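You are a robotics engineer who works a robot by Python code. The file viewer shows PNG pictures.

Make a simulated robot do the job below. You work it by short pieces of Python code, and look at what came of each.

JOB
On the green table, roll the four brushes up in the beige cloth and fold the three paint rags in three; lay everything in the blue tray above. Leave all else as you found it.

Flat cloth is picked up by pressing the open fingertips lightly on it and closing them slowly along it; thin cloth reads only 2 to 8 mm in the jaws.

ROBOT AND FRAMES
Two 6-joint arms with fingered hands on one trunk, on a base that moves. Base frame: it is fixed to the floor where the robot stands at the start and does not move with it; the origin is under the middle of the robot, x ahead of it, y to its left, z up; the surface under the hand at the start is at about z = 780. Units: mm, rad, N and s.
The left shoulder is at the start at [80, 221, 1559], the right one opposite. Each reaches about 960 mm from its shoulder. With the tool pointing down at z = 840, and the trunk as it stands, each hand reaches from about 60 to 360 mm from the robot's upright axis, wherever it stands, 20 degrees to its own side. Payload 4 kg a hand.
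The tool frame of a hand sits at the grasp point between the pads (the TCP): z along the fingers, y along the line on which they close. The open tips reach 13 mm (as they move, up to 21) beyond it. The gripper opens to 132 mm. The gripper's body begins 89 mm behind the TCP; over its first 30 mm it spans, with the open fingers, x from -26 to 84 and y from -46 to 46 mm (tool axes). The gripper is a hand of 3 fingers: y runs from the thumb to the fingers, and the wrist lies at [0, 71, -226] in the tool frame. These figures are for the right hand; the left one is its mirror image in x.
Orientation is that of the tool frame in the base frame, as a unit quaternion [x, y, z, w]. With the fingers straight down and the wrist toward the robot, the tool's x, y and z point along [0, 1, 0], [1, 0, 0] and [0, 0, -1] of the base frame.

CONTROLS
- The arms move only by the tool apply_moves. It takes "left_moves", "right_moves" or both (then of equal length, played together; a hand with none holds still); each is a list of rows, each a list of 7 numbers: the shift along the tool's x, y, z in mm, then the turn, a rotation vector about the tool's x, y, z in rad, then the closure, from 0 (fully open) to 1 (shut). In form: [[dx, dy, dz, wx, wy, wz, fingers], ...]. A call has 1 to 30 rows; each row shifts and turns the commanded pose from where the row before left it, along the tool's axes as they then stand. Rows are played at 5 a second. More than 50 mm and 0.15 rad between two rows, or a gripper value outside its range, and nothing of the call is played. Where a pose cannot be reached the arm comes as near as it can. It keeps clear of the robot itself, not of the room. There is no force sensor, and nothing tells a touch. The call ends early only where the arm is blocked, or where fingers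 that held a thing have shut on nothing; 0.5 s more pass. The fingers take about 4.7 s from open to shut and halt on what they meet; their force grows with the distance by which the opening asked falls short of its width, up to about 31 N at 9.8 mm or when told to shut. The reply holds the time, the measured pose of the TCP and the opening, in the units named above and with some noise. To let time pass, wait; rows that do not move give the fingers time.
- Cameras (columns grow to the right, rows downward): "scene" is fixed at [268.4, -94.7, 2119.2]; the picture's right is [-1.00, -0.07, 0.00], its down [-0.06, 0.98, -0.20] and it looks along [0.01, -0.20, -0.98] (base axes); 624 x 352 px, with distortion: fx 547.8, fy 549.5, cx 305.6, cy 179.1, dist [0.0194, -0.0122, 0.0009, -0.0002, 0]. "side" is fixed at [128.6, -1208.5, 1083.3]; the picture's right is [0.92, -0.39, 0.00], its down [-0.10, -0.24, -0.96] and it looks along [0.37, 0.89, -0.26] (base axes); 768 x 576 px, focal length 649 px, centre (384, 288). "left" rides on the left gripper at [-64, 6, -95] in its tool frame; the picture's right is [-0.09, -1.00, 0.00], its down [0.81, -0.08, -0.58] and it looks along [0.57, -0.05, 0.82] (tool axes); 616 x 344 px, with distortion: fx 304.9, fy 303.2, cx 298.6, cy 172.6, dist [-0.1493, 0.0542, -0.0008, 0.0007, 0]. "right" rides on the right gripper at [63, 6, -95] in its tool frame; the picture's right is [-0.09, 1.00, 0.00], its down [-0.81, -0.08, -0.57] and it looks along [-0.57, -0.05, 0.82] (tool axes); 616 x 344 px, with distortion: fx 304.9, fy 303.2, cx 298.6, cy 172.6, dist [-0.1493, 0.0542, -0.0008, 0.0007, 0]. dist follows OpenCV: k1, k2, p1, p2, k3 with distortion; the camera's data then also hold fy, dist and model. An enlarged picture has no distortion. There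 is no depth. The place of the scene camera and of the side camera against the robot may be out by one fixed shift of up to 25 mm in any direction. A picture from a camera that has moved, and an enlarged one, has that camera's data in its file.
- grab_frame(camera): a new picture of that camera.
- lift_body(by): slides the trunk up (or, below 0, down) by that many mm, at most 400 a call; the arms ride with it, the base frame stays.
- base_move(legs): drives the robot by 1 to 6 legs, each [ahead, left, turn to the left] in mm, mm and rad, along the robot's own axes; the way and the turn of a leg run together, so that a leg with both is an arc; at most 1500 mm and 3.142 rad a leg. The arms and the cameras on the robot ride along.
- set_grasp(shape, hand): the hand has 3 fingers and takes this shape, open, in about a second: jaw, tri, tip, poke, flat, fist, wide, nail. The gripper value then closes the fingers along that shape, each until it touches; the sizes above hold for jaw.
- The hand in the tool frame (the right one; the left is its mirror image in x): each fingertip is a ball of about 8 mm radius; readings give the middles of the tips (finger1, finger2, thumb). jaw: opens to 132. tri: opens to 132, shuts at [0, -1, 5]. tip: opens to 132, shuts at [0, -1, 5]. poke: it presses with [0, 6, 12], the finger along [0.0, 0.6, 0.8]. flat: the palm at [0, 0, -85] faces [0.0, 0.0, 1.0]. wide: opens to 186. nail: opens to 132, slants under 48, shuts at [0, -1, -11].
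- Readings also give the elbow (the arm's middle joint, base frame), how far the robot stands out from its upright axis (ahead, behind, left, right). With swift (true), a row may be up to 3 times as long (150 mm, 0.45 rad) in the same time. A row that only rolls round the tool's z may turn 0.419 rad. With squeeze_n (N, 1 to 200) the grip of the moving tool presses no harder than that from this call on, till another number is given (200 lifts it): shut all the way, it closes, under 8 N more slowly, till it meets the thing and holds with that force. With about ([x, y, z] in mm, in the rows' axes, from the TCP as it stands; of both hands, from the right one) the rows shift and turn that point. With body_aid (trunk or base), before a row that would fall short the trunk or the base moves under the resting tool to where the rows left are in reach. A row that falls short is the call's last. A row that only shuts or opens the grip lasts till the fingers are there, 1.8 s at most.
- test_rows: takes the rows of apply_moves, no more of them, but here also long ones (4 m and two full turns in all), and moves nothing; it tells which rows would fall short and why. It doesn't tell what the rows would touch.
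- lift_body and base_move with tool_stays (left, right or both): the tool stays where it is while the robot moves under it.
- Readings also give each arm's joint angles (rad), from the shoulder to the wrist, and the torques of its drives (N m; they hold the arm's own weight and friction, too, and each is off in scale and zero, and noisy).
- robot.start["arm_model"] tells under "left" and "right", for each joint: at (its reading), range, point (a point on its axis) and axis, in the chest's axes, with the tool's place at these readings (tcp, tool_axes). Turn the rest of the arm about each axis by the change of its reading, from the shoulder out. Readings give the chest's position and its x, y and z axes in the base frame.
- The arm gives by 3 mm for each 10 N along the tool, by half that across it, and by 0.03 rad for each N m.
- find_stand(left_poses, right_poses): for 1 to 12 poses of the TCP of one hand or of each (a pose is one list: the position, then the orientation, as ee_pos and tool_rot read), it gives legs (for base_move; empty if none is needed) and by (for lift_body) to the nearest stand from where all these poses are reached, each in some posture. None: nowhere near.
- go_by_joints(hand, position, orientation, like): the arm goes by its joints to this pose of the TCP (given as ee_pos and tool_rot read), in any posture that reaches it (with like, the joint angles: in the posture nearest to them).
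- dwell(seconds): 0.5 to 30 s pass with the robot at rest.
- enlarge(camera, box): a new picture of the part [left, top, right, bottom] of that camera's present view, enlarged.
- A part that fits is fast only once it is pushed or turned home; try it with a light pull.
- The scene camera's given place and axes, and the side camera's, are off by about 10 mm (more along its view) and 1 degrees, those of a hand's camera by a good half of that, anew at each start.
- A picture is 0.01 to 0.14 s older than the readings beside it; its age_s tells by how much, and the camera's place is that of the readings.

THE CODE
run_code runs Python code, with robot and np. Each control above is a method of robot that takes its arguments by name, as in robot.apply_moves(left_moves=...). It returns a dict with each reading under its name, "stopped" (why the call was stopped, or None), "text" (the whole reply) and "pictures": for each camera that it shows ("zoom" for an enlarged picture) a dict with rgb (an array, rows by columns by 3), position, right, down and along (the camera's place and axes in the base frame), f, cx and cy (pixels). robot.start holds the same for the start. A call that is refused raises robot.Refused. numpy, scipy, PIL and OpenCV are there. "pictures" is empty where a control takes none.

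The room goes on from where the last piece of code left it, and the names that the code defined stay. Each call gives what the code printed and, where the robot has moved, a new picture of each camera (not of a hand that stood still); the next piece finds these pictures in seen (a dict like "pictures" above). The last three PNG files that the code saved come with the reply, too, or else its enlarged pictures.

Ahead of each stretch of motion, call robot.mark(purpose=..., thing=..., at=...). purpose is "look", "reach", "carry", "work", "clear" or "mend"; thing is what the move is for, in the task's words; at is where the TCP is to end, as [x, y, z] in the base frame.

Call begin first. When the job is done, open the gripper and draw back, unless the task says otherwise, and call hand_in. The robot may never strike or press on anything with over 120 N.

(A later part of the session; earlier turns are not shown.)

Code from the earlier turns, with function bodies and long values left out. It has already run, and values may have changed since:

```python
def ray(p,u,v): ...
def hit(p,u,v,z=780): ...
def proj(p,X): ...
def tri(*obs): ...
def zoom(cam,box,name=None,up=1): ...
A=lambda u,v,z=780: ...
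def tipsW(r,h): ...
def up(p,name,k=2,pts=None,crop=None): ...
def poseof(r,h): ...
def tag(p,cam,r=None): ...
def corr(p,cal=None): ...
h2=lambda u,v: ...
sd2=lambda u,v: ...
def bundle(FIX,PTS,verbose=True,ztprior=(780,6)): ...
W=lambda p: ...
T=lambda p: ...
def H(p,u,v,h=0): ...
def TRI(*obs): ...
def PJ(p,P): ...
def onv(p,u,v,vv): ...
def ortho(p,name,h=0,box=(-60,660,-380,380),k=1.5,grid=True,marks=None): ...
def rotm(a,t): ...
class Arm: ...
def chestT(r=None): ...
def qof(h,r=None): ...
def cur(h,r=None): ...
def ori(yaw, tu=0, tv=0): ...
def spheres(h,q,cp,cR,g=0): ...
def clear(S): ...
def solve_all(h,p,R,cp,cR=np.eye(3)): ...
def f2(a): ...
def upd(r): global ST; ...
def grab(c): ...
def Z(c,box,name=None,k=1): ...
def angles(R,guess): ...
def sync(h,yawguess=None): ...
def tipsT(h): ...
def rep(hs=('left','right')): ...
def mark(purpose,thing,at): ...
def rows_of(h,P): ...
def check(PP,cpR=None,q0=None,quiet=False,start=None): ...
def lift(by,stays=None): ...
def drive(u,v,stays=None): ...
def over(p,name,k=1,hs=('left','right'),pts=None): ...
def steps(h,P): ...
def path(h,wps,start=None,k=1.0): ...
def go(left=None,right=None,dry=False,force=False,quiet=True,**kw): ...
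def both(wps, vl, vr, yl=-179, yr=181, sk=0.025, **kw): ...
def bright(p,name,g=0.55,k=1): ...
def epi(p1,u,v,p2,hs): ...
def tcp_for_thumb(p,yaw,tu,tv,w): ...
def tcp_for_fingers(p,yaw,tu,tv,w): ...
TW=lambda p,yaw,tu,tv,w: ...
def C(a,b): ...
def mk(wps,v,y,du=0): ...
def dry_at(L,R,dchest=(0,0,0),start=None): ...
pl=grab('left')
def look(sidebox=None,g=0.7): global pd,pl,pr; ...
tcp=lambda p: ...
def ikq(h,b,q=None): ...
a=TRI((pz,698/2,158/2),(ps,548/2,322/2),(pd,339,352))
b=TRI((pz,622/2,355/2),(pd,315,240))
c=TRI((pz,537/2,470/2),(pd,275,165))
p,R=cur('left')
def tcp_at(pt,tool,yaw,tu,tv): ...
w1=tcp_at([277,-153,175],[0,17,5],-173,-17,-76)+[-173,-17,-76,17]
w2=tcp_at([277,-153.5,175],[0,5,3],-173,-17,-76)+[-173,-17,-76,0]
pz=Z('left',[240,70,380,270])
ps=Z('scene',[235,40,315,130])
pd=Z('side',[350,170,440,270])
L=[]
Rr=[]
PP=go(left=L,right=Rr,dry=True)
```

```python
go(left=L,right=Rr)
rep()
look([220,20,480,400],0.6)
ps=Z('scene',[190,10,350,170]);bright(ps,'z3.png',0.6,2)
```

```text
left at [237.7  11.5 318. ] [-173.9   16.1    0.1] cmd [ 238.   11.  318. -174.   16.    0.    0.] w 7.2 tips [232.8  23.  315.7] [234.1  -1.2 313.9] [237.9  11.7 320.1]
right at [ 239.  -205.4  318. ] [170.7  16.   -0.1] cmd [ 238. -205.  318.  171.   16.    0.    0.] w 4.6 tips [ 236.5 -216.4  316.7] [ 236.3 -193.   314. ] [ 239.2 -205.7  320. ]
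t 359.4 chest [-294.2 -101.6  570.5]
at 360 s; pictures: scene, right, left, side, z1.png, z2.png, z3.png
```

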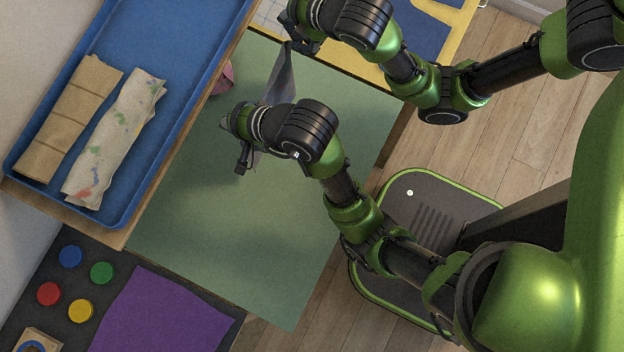

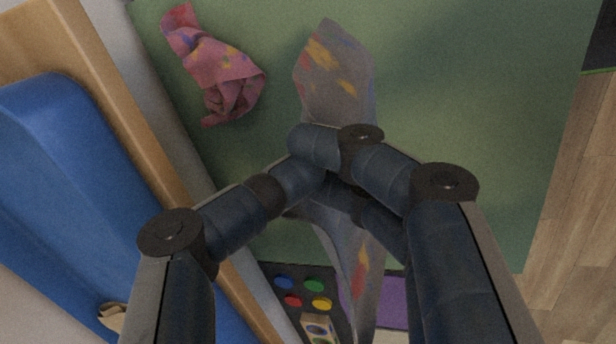

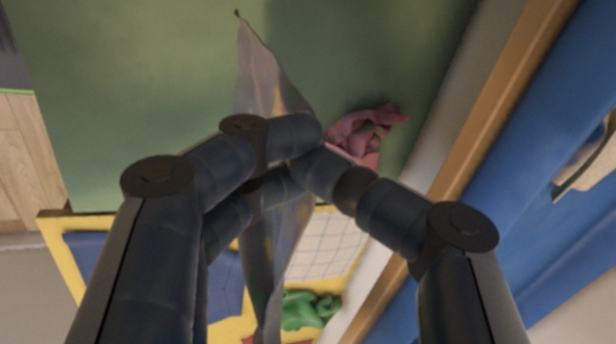

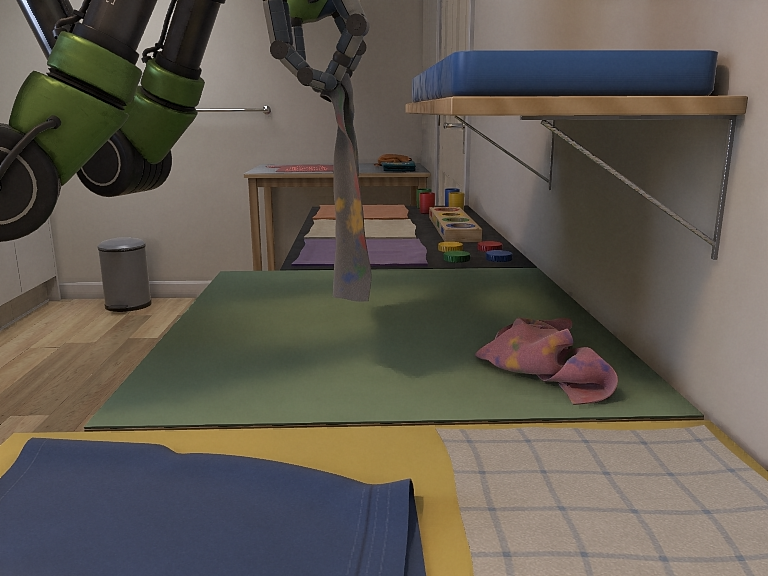

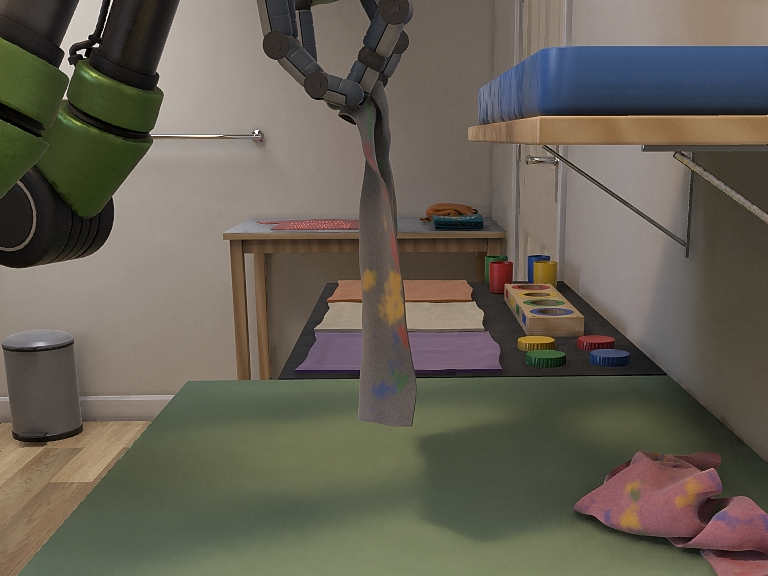

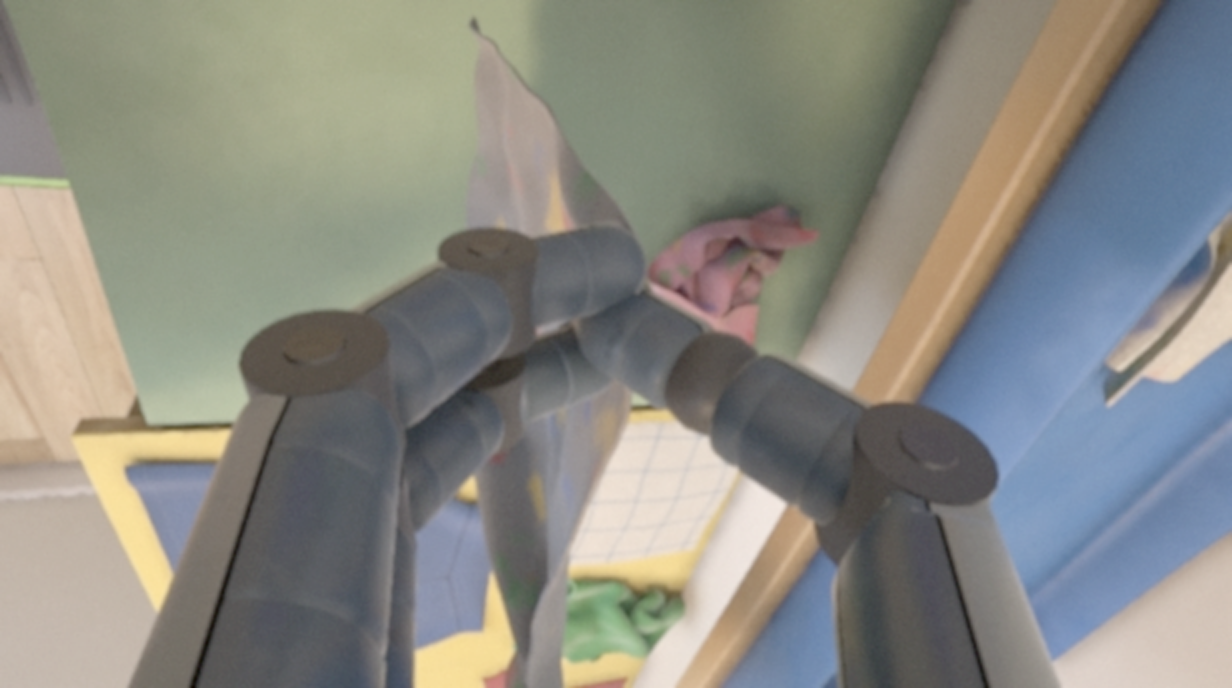

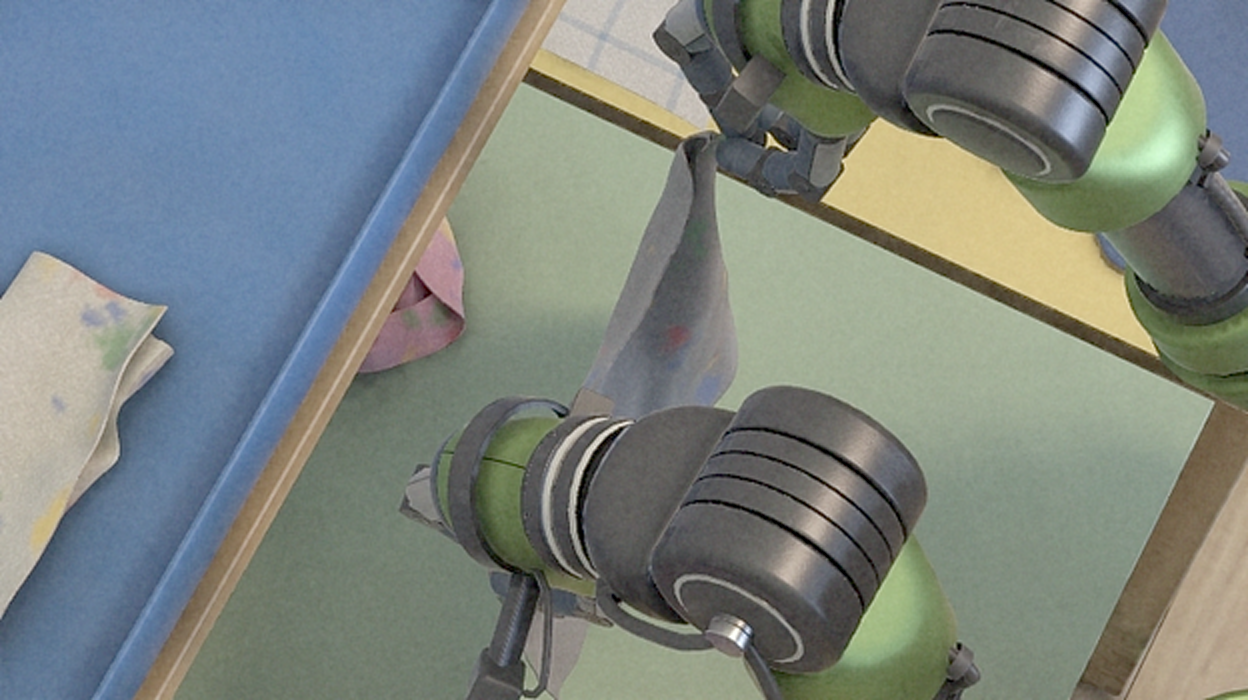

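```python
pr=grab('right');bright(pr,'z1.png',0.5,2)
pzr=Z('right',[250,170,430,344]);bright(pzr,'z2.png',0.5,2)
pd2=Z('side',[305,55,385,135]);bright(pd2,'z3.png',0.5,1.3)
print('bottom R',onv(pd,413,426,-205),onv(pd,360,421,-190),'bottom L corner',TRI((pl,*h2(474,20)),(ps,548/2,692/2)))
```

```text
bottom R [ 273.9 -205.    90.3] [ 235.4 -190.    90.2] bottom L corner (array([216.5,  44.8, 222.3]), array([3.2, 3.2]))
at 360 s; pictures: z1.png, z2.png, z3.png
```

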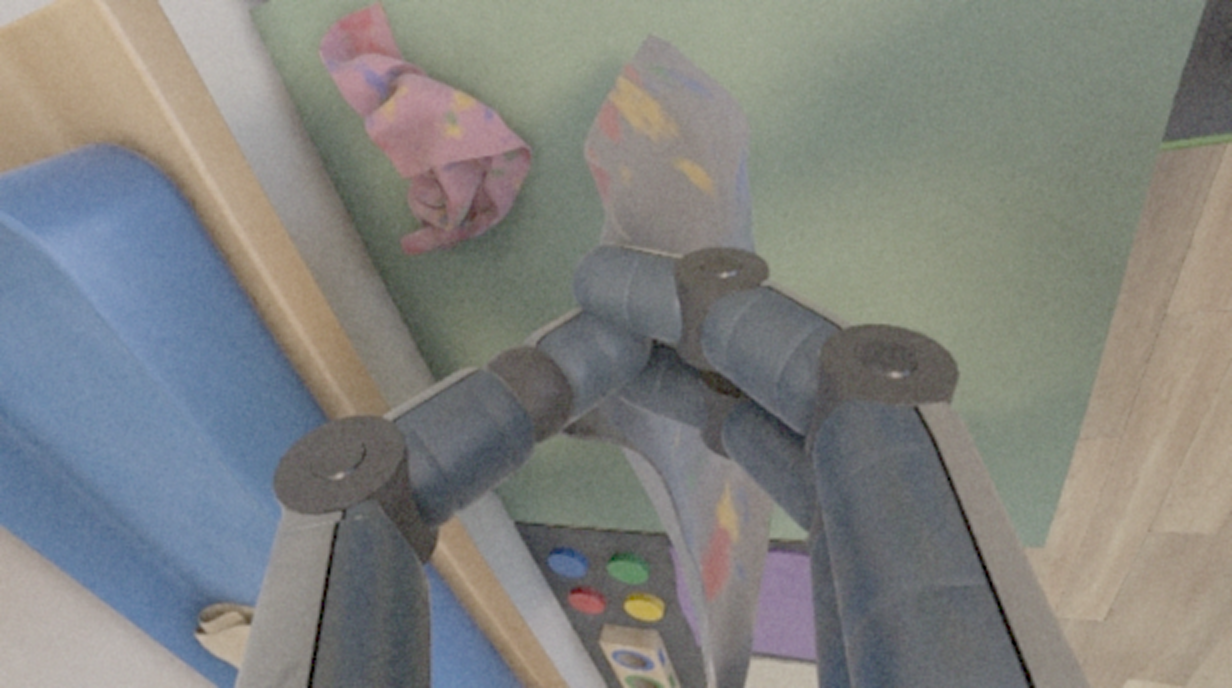

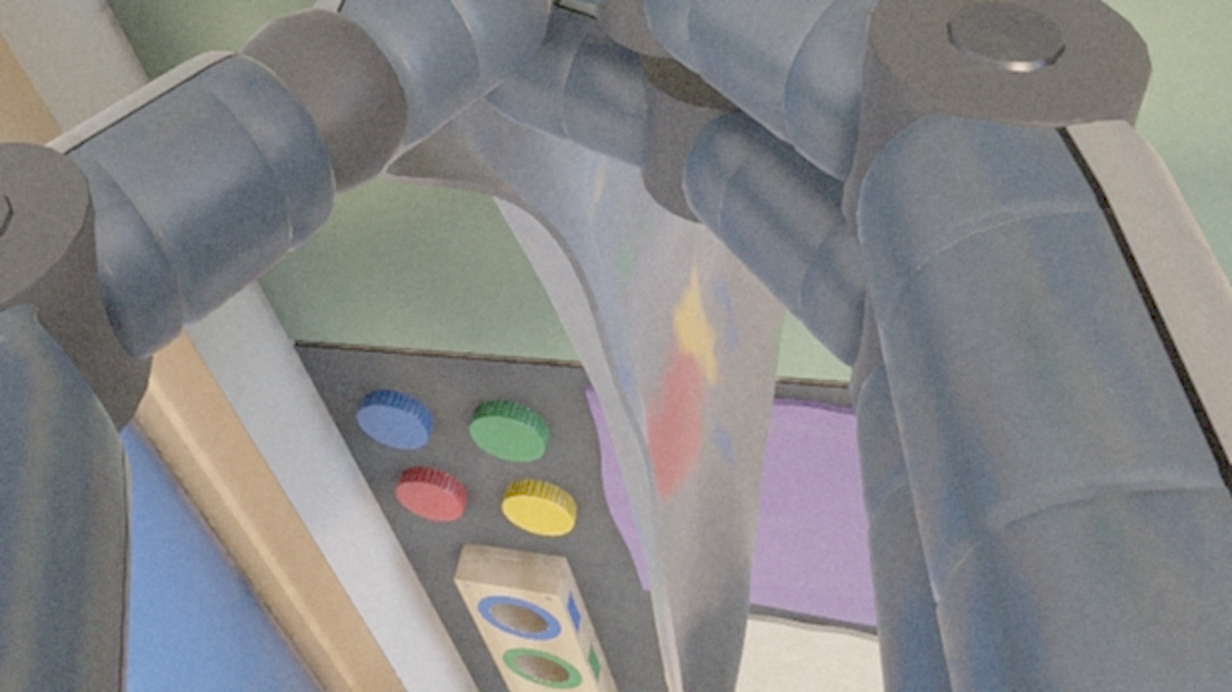

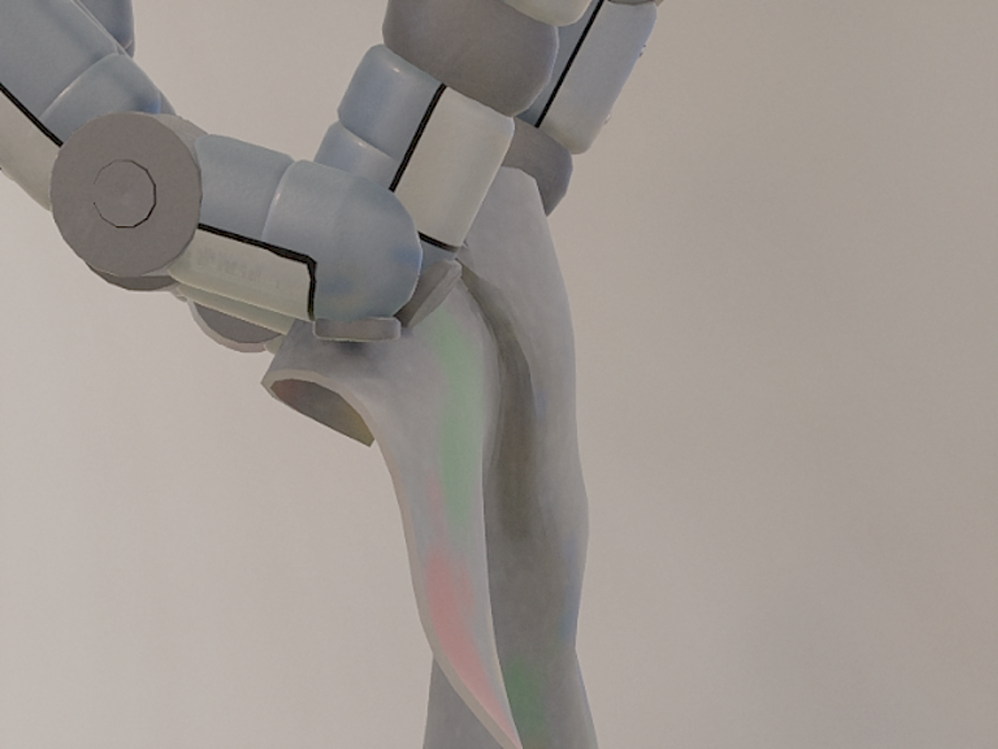

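```python
go(left=[(7,[272,16,250,-174,10,0,0])],right=[(7,[272,-210,250,171,10,0,0])],quiet=False)
rep()
look([250,100,480,400],0.55)
pzr=Z('right',[250,170,430,344]);bright(pzr,'z3.png',0.5,2)
```

```text
left n 7 step 16 0.022 unreach [] margin [1.53 1.45 0.23 2.51 0.29 0.09] |q5|min 1.60 dq 0.04 clear 34 knuckle/shelf @6 qend [-0.28 0.30 2.14 -0.28 -1.60 -2.88]
right n 7 step 16 0.022 unreach [] margin [1.50 1.46 0.25 2.46 0.28 0.14] |q5|min 1.61 dq 0.04 clear 34 knuckle/shelf @6 qend [-0.31 0.31 2.13 -0.33 -1.61 -2.82]
arms 73 wrist/wrist @0
left at [271.3  16.6 250.3] [-173.7   10.1   -0.1] cmd [ 272.   16.  250. -174.   10.    0.    0.] w 7.2 tips [266.1  28.  248.4] [267.3   3.8 246.7] [271.7  16.8 252.4]
right at [ 272.4 -210.2  250.3] [170.5   9.9   0.1] cmd [ 272. -210.  250.  171.   10.    0.    0.] w 4.6 tips [ 269.7 -221.2  249.2] [ 269.3 -197.8  246.6] [ 272.8 -210.5  252.3]
t 361.4 chest [-293.8 -101.6  570.5]
at 362 s; pictures: scene, right, left, side, z1.png, z2.png, z3.png
```

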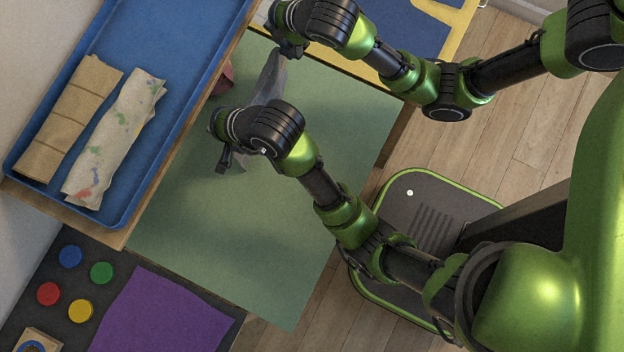

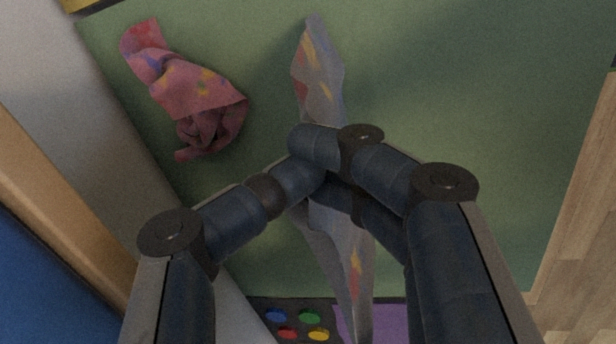

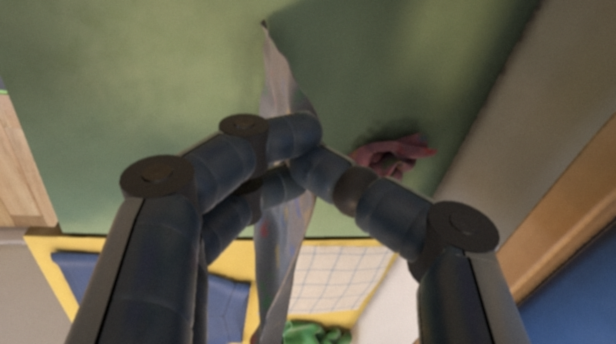

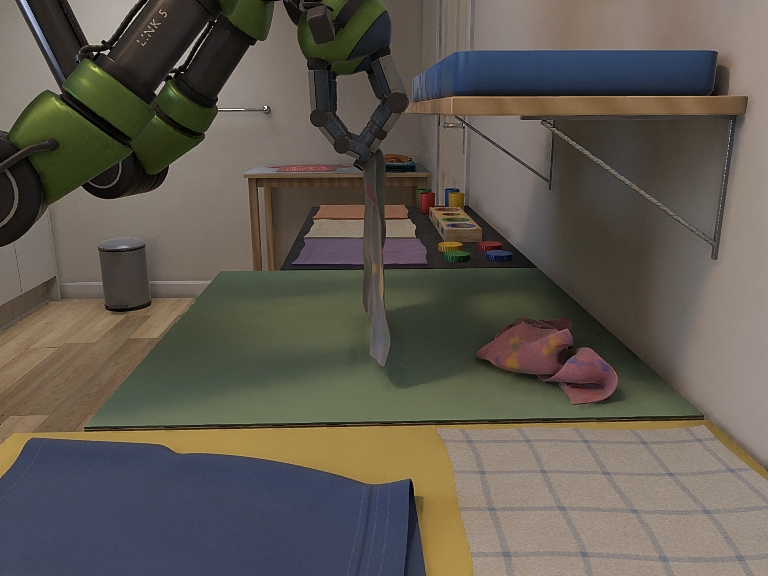

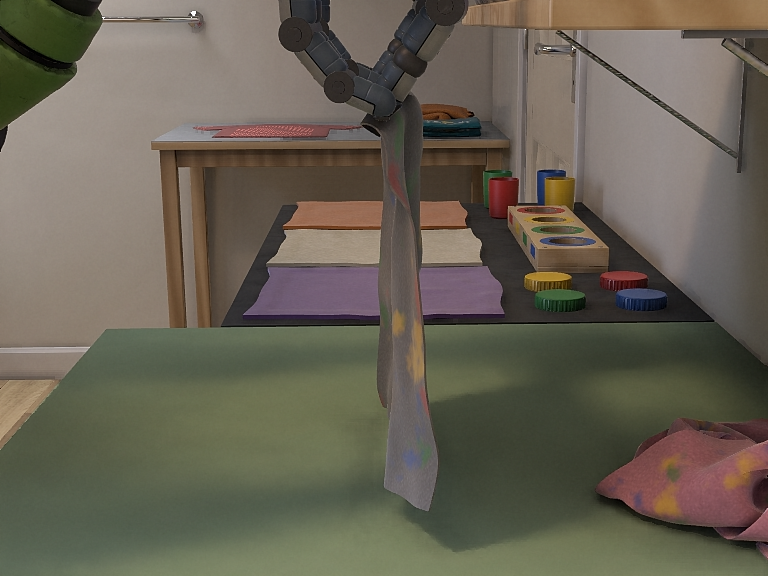

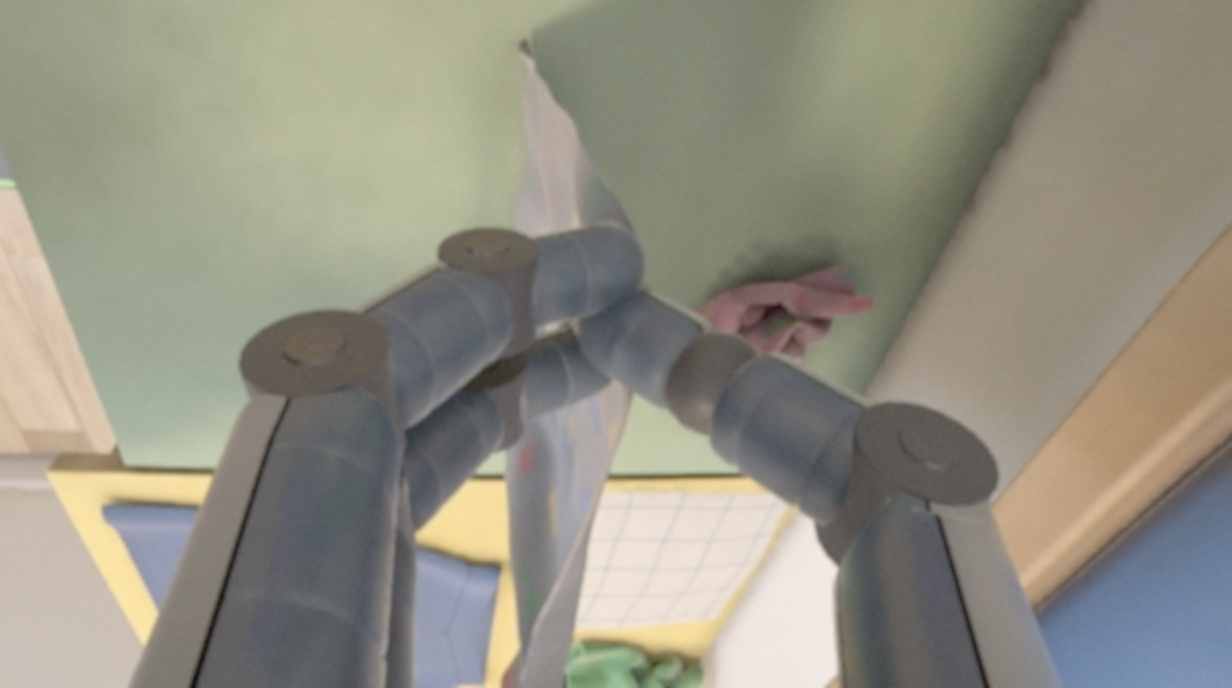

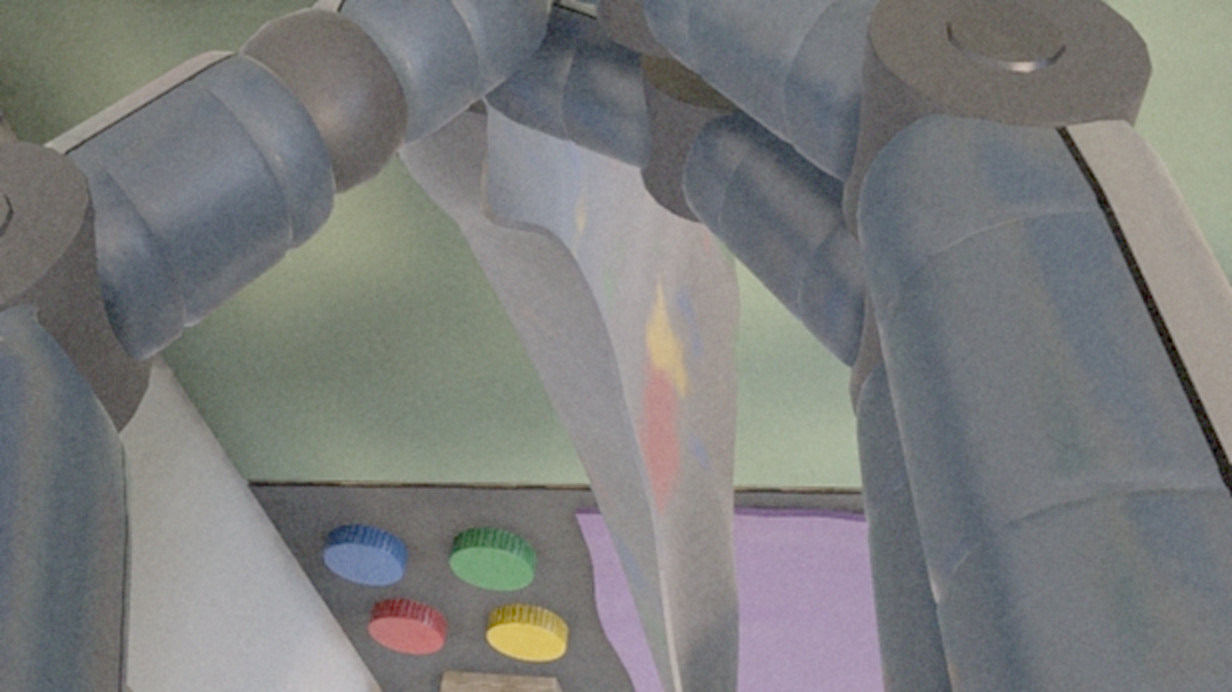

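```python
mark('work','grey paint rag, lay flat',[88,-97,26])
go(left=[(3,[238,16,228,-174,18,0,0]),(4,[168,16,150,-174,22,0,0]),(4,[108,16,68,-174,18,0,0]),(3,[82,16,26,-175,6,0,0])],
   right=[(3,[241,-210,216,171,18,0,0]),(4,[177,-210,138,171,22,0,0]),(4,[122,-210,60,171,18,0,0]),(3,[98,-209.5,26,171,6,0,0])],quiet=False)
rep()
look([170,270,450,420],0.55)
ps=Z('scene',[210,30,390,200]);ortho(ps,'z1.png',h=3,box=(40,380,-280,80),k=2.6)
```

```text
left n 14 step 29 0.095 unreach [] margin [1.33 0.72 0.23 2.24 0.44 0.13] |q5|min 1.00 dq 0.09 clear 41 knuckle/shelf @0 qend [-0.49 -0.40 2.17 -0.45 -1.11 -2.49]
right n 14 step 27 0.094 unreach [] margin [1.33 0.77 0.28 2.21 0.44 0.19] |q5|min 1.02 dq 0.09 clear 41 knuckle/shelf @0 qend [-0.51 -0.34 2.13 -0.49 -1.15 -2.42]
arms 83 wrist/wrist @0
left at [81.1 16.1 25.9] [-174.8    6.4   -0.2] cmd [  82.   16.   26. -175.    6.    0.    0.] w 7.2 tips [76.1 27.6 24.4] [76.7  3.4 22.5] [81.7 16.2 28. ]
right at [  96.4 -208.6   26.9] [170.6   5.7  -0. ] cmd [  98.  -209.5   26.   171.     6.     0.     0. ] w 4.6 tips [  93.6 -219.5   26. ] [  93.  -196.2   23.4] [  96.9 -208.9   28.9]
t 365.4 chest [-296.5 -101.6  570.5]
at 365 s; pictures: scene, right, left, side, z2.png, z3.png, z1.png
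```

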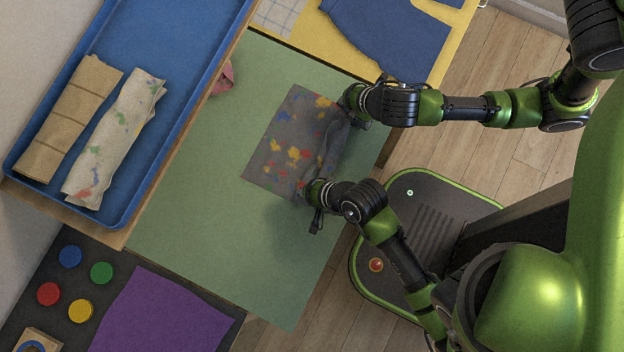

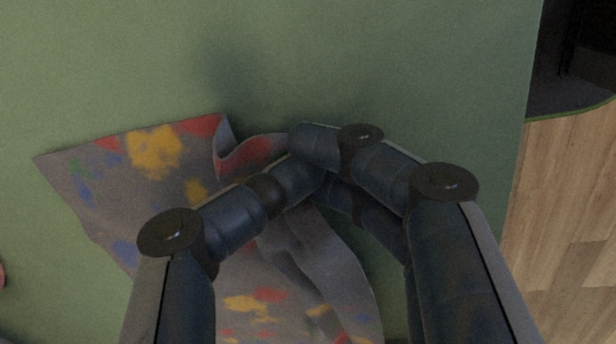

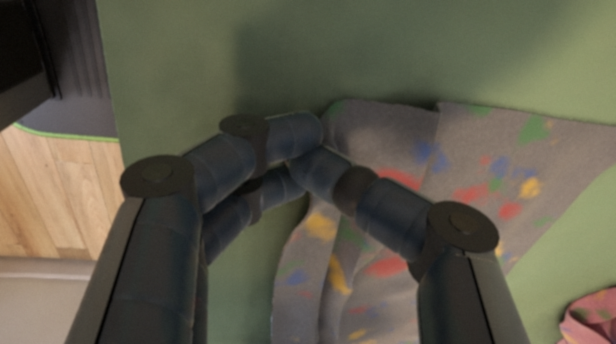

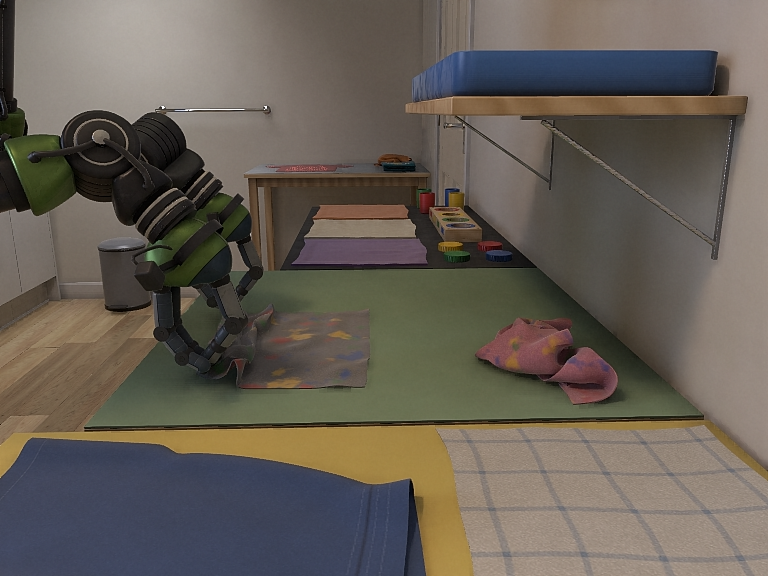

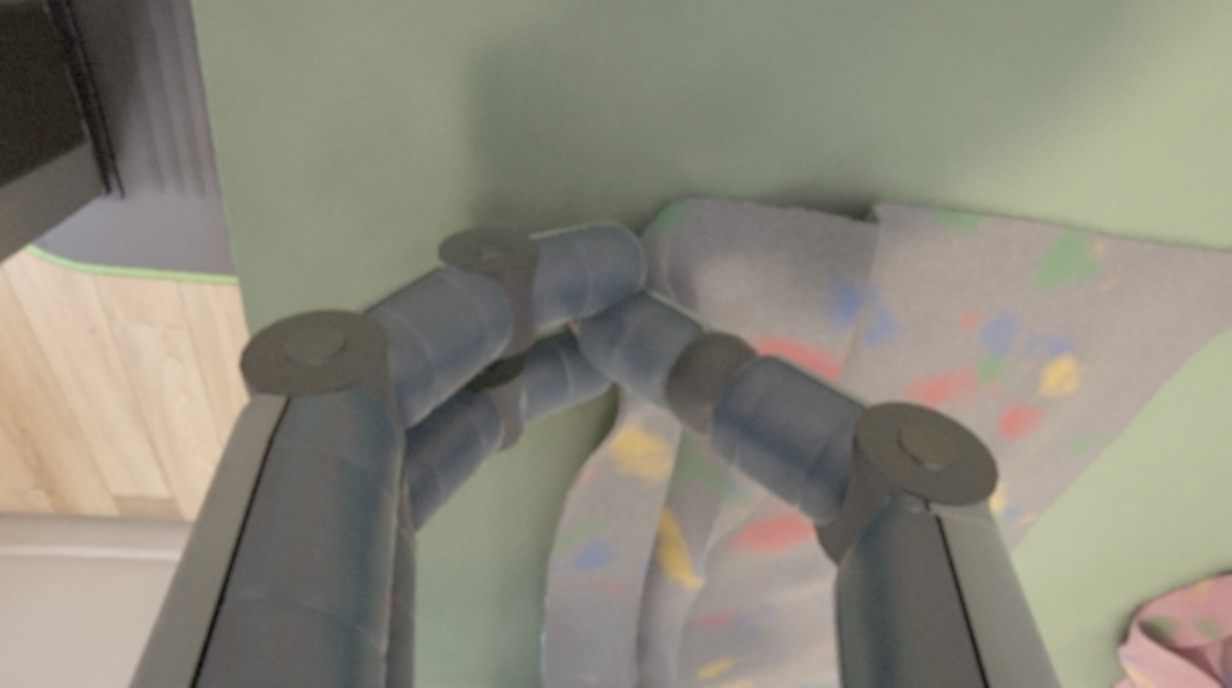

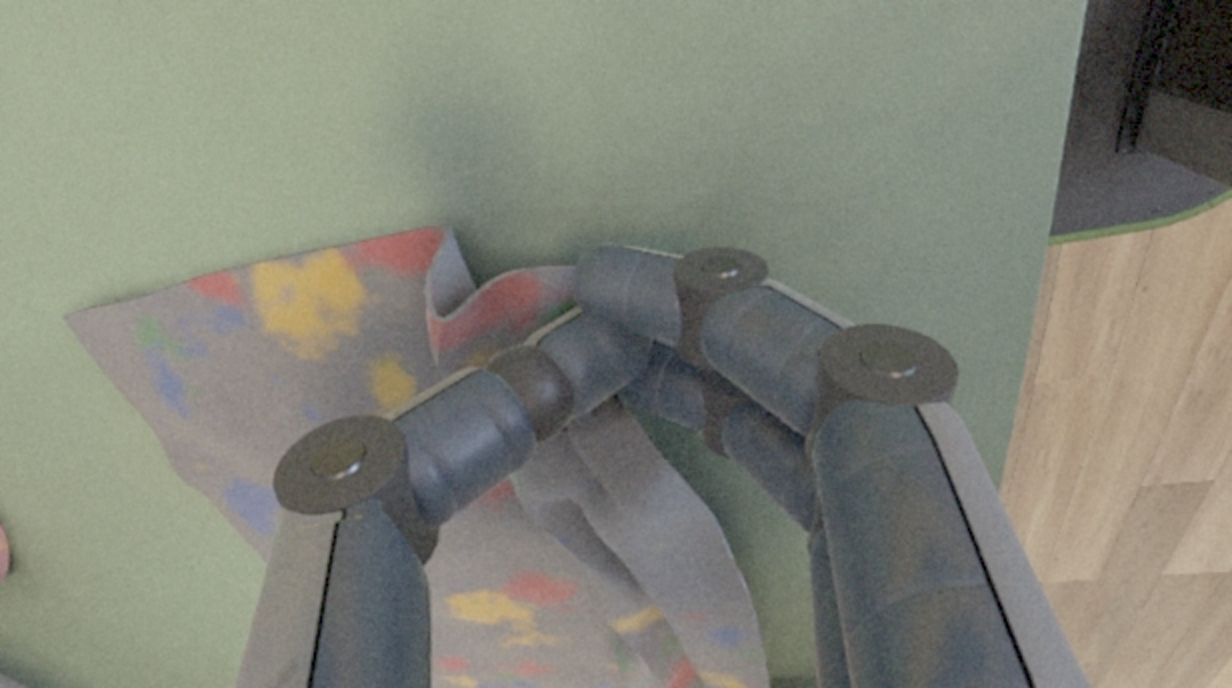

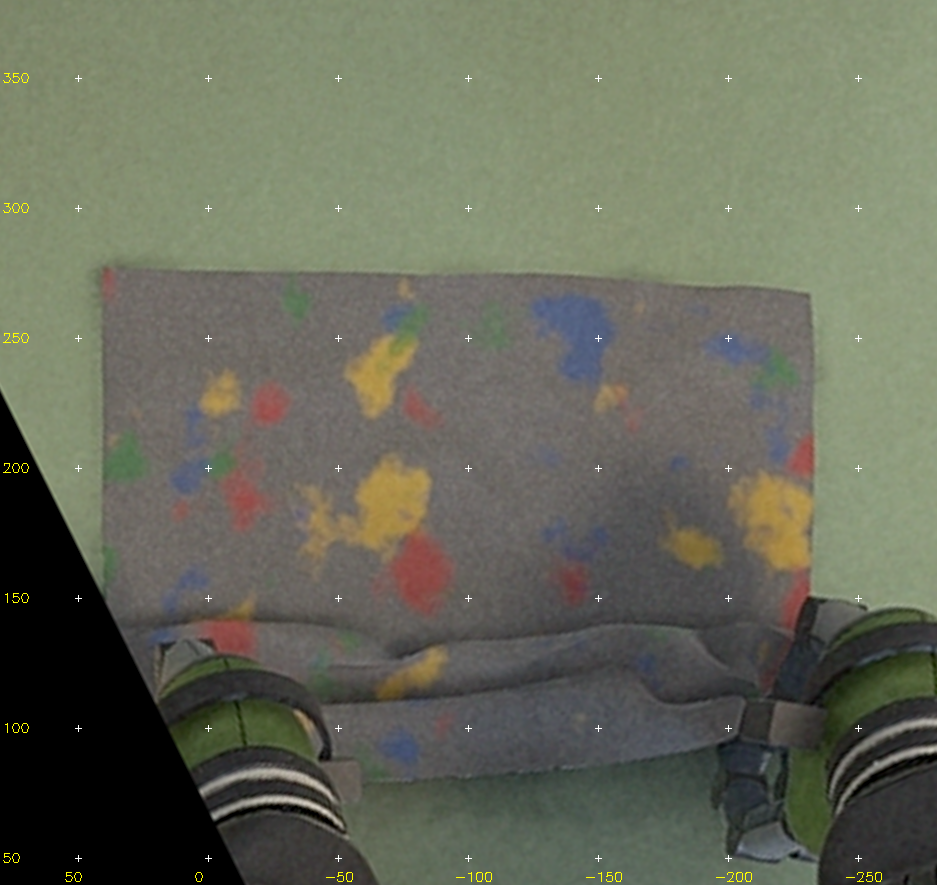

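```python
go(left=[(5,[36,18,27,-175,-4,0,0])],right=[(5,[48,-209,27,171,-4,0,0])],quiet=False)
rep()
look([130,270,410,420],0.55)
ps=Z('scene',[210,30,390,200]);ortho(ps,'z2.png',h=3,box=(0,320,-280,80),k=2.6)
```

```text
left n 5 step 14 0.052 unreach [] margin [1.37 0.75 0.35 2.43 0.72 0.45] |q5|min 1.13 dq 0.05 clear 61 knuckle/table @0 qend [-0.49 -0.41 2.22 -0.35 -1.29 -2.55]
right n 5 step 15 0.052 unreach [] margin [1.34 0.80 0.38 2.39 0.67 0.53] |q5|min 1.17 dq 0.06 clear 61 knuckle/table @0 qend [-0.52 -0.35 2.18 -0.40 -1.34 -2.47]
arms 90 wrist/wrist @1
left at [35.3 18.1 27.4] [-174.7   -4.1    0.1] cmd [  36.   18.   27. -175.   -4.    0.    0.] w 7.2 tips [30.  29.7 26.9] [30.3  5.4 24.8] [36.2 18.3 29.3]
right at [  47.  -208.7   27.3] [170.6  -4.3   0.1] cmd [  48. -209.   27.  171.   -4.    0.    0.] w 4.6 tips [  44.1 -219.7   26.9] [  43.  -196.3   24.5] [  47.9 -209.    29.1]
t 366.9 chest [-296.5 -101.6  570.5]
at 367 s; pictures: scene, right, left, side, z1.png, z3.png, z2.png
```

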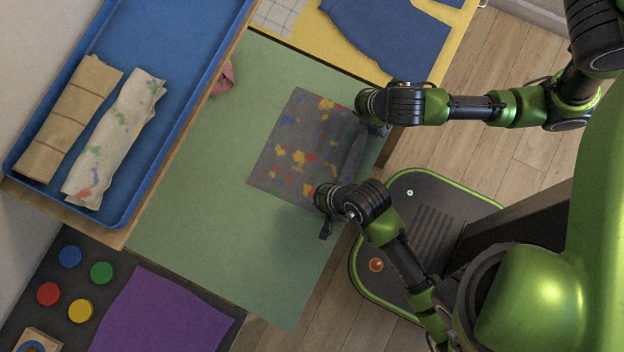

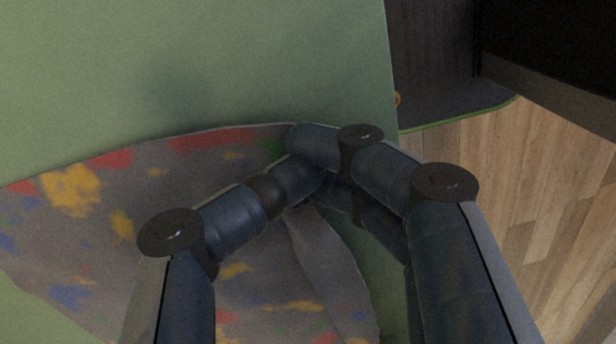

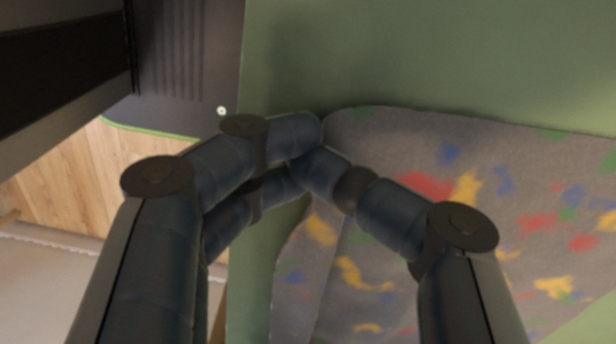

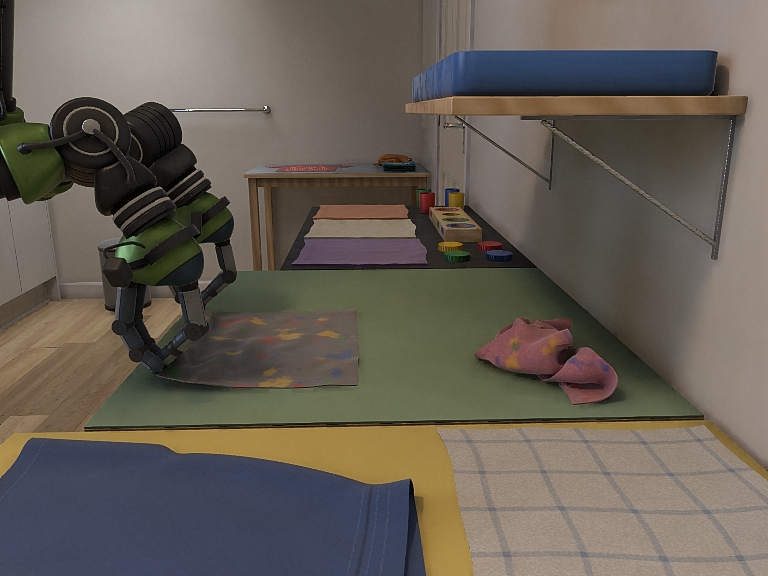

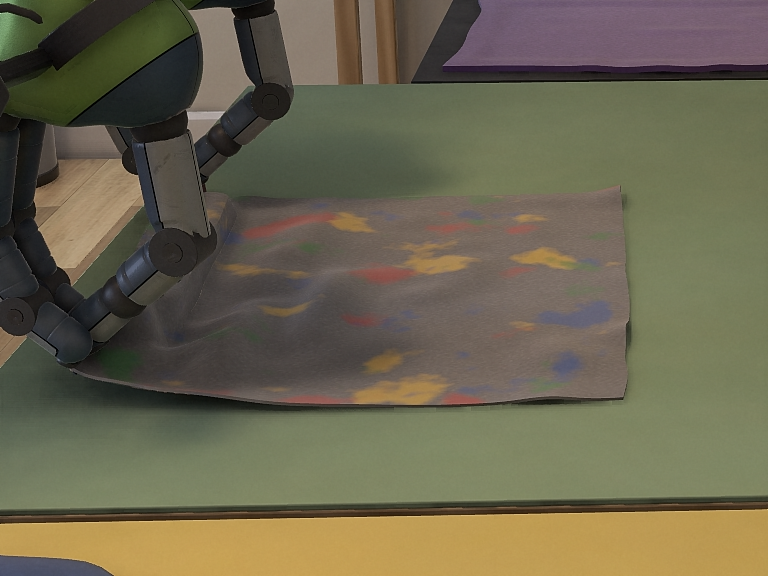

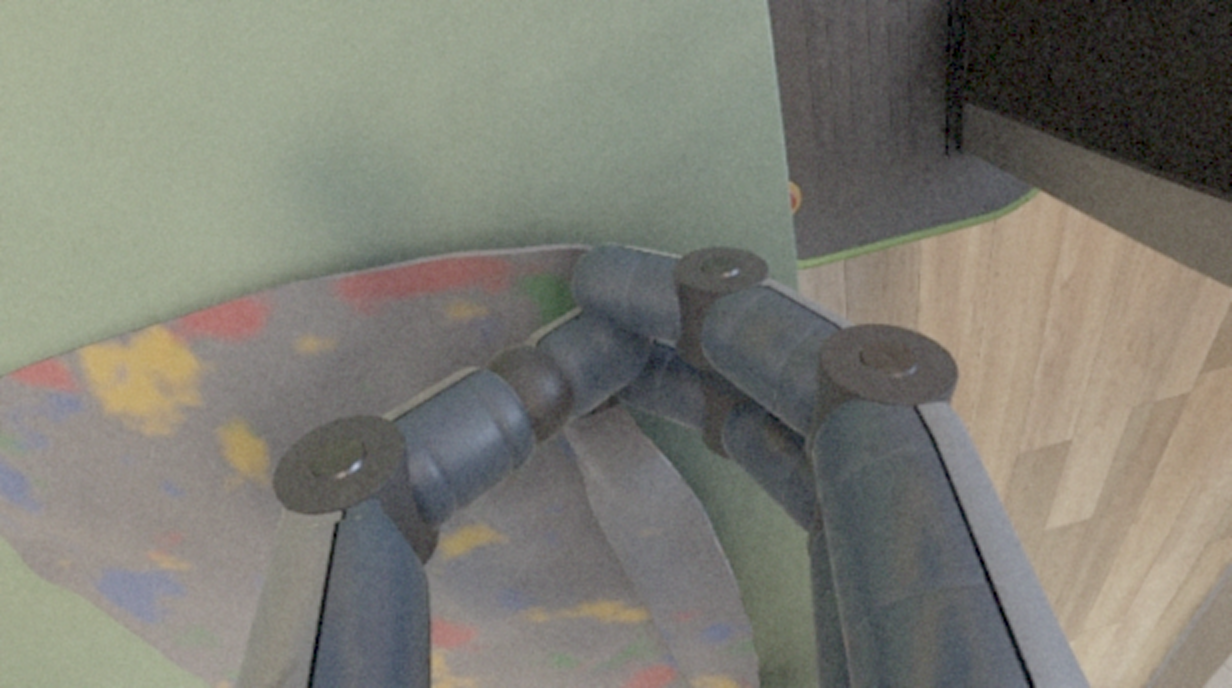

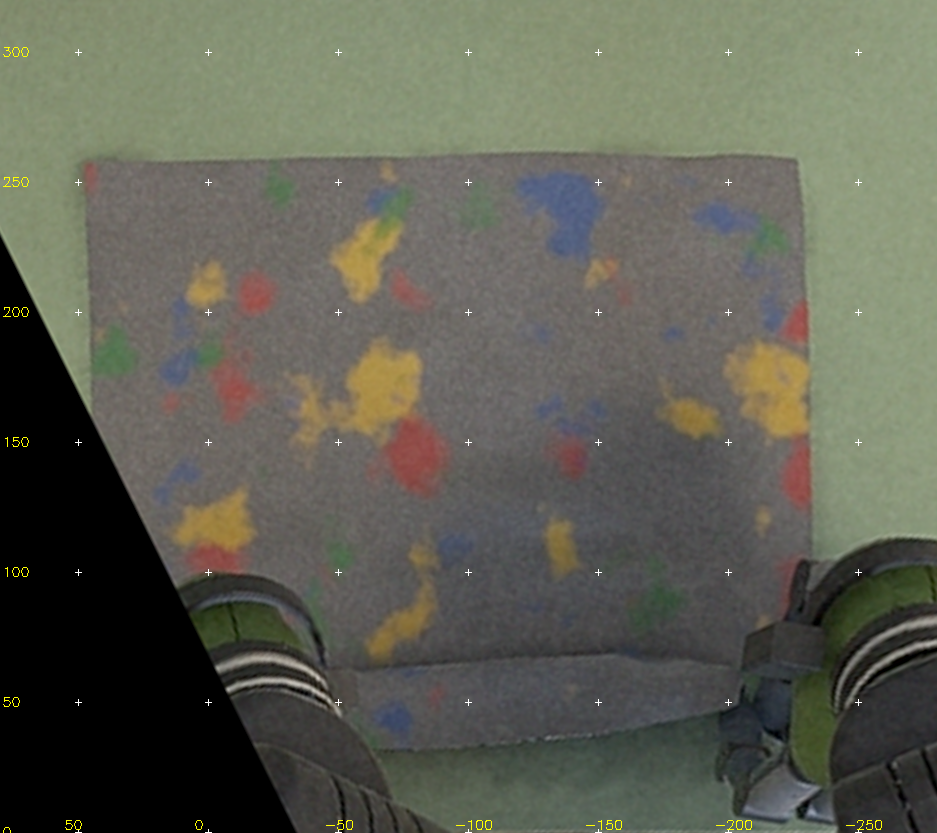

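```python
mark('work','grey paint rag, first fold',[118,-95,40])
go(left=[(3,[46,18,42,-174,-22,0,0]),(3,[78,18,54,-174,-33,0,0]),(3,[116,18,44,-174,-35,0,0])],
   right=[(3,[54,-209,38,172,-22,0,0]),(3,[80,-209,47,172,-33,0,0]),(3,[114,-209,40,172,-35,0,0])],quiet=False)
rep()
look([160,280,380,410],0.55)
ps=Z('scene',[210,30,390,200]);ortho(ps,'z2.png',h=10,box=(20,300,-280,80),k=2.6)
```

```text
left n 9 step 16 0.134 unreach [] margin [1.40 0.79 0.36 2.56 0.17 0.18] |q5|min 1.37 dq 0.16 clear 53 knuckle/table @8 qend [-0.26 0.12 1.75 -0.09 -1.81 -2.82]
right n 9 step 15 0.134 unreach [] margin [1.37 0.84 0.40 2.52 0.18 0.23] |q5|min 1.41 dq 0.14 clear 49 knuckle/table @8 qend [-0.29 0.13 1.73 -0.11 -1.81 -2.77]
arms 85 wrist/wrist @8
left at [115.5  18.4  43.4] [-173.8  -34.8   -0.2] cmd [ 116.   18.   44. -174.  -35.    0.    0.] w 7.0 tips [110.6  29.9  45.7] [110.2   5.7  43.7] [117.3  18.6  44.6]
right at [ 113.8 -208.1   40.2] [171.7 -34.9   0.2] cmd [ 114. -209.   40.  172.  -35.    0.    0.] w 4.4 tips [ 111.3 -219.2   41.2] [ 108.8 -195.8   40. ] [ 115.6 -208.5   41.3]
t 369.4 chest [-294.7 -101.6  570.5]
at 370 s; pictures: scene, right, left, side, z1.png, z3.png, z2.png
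```

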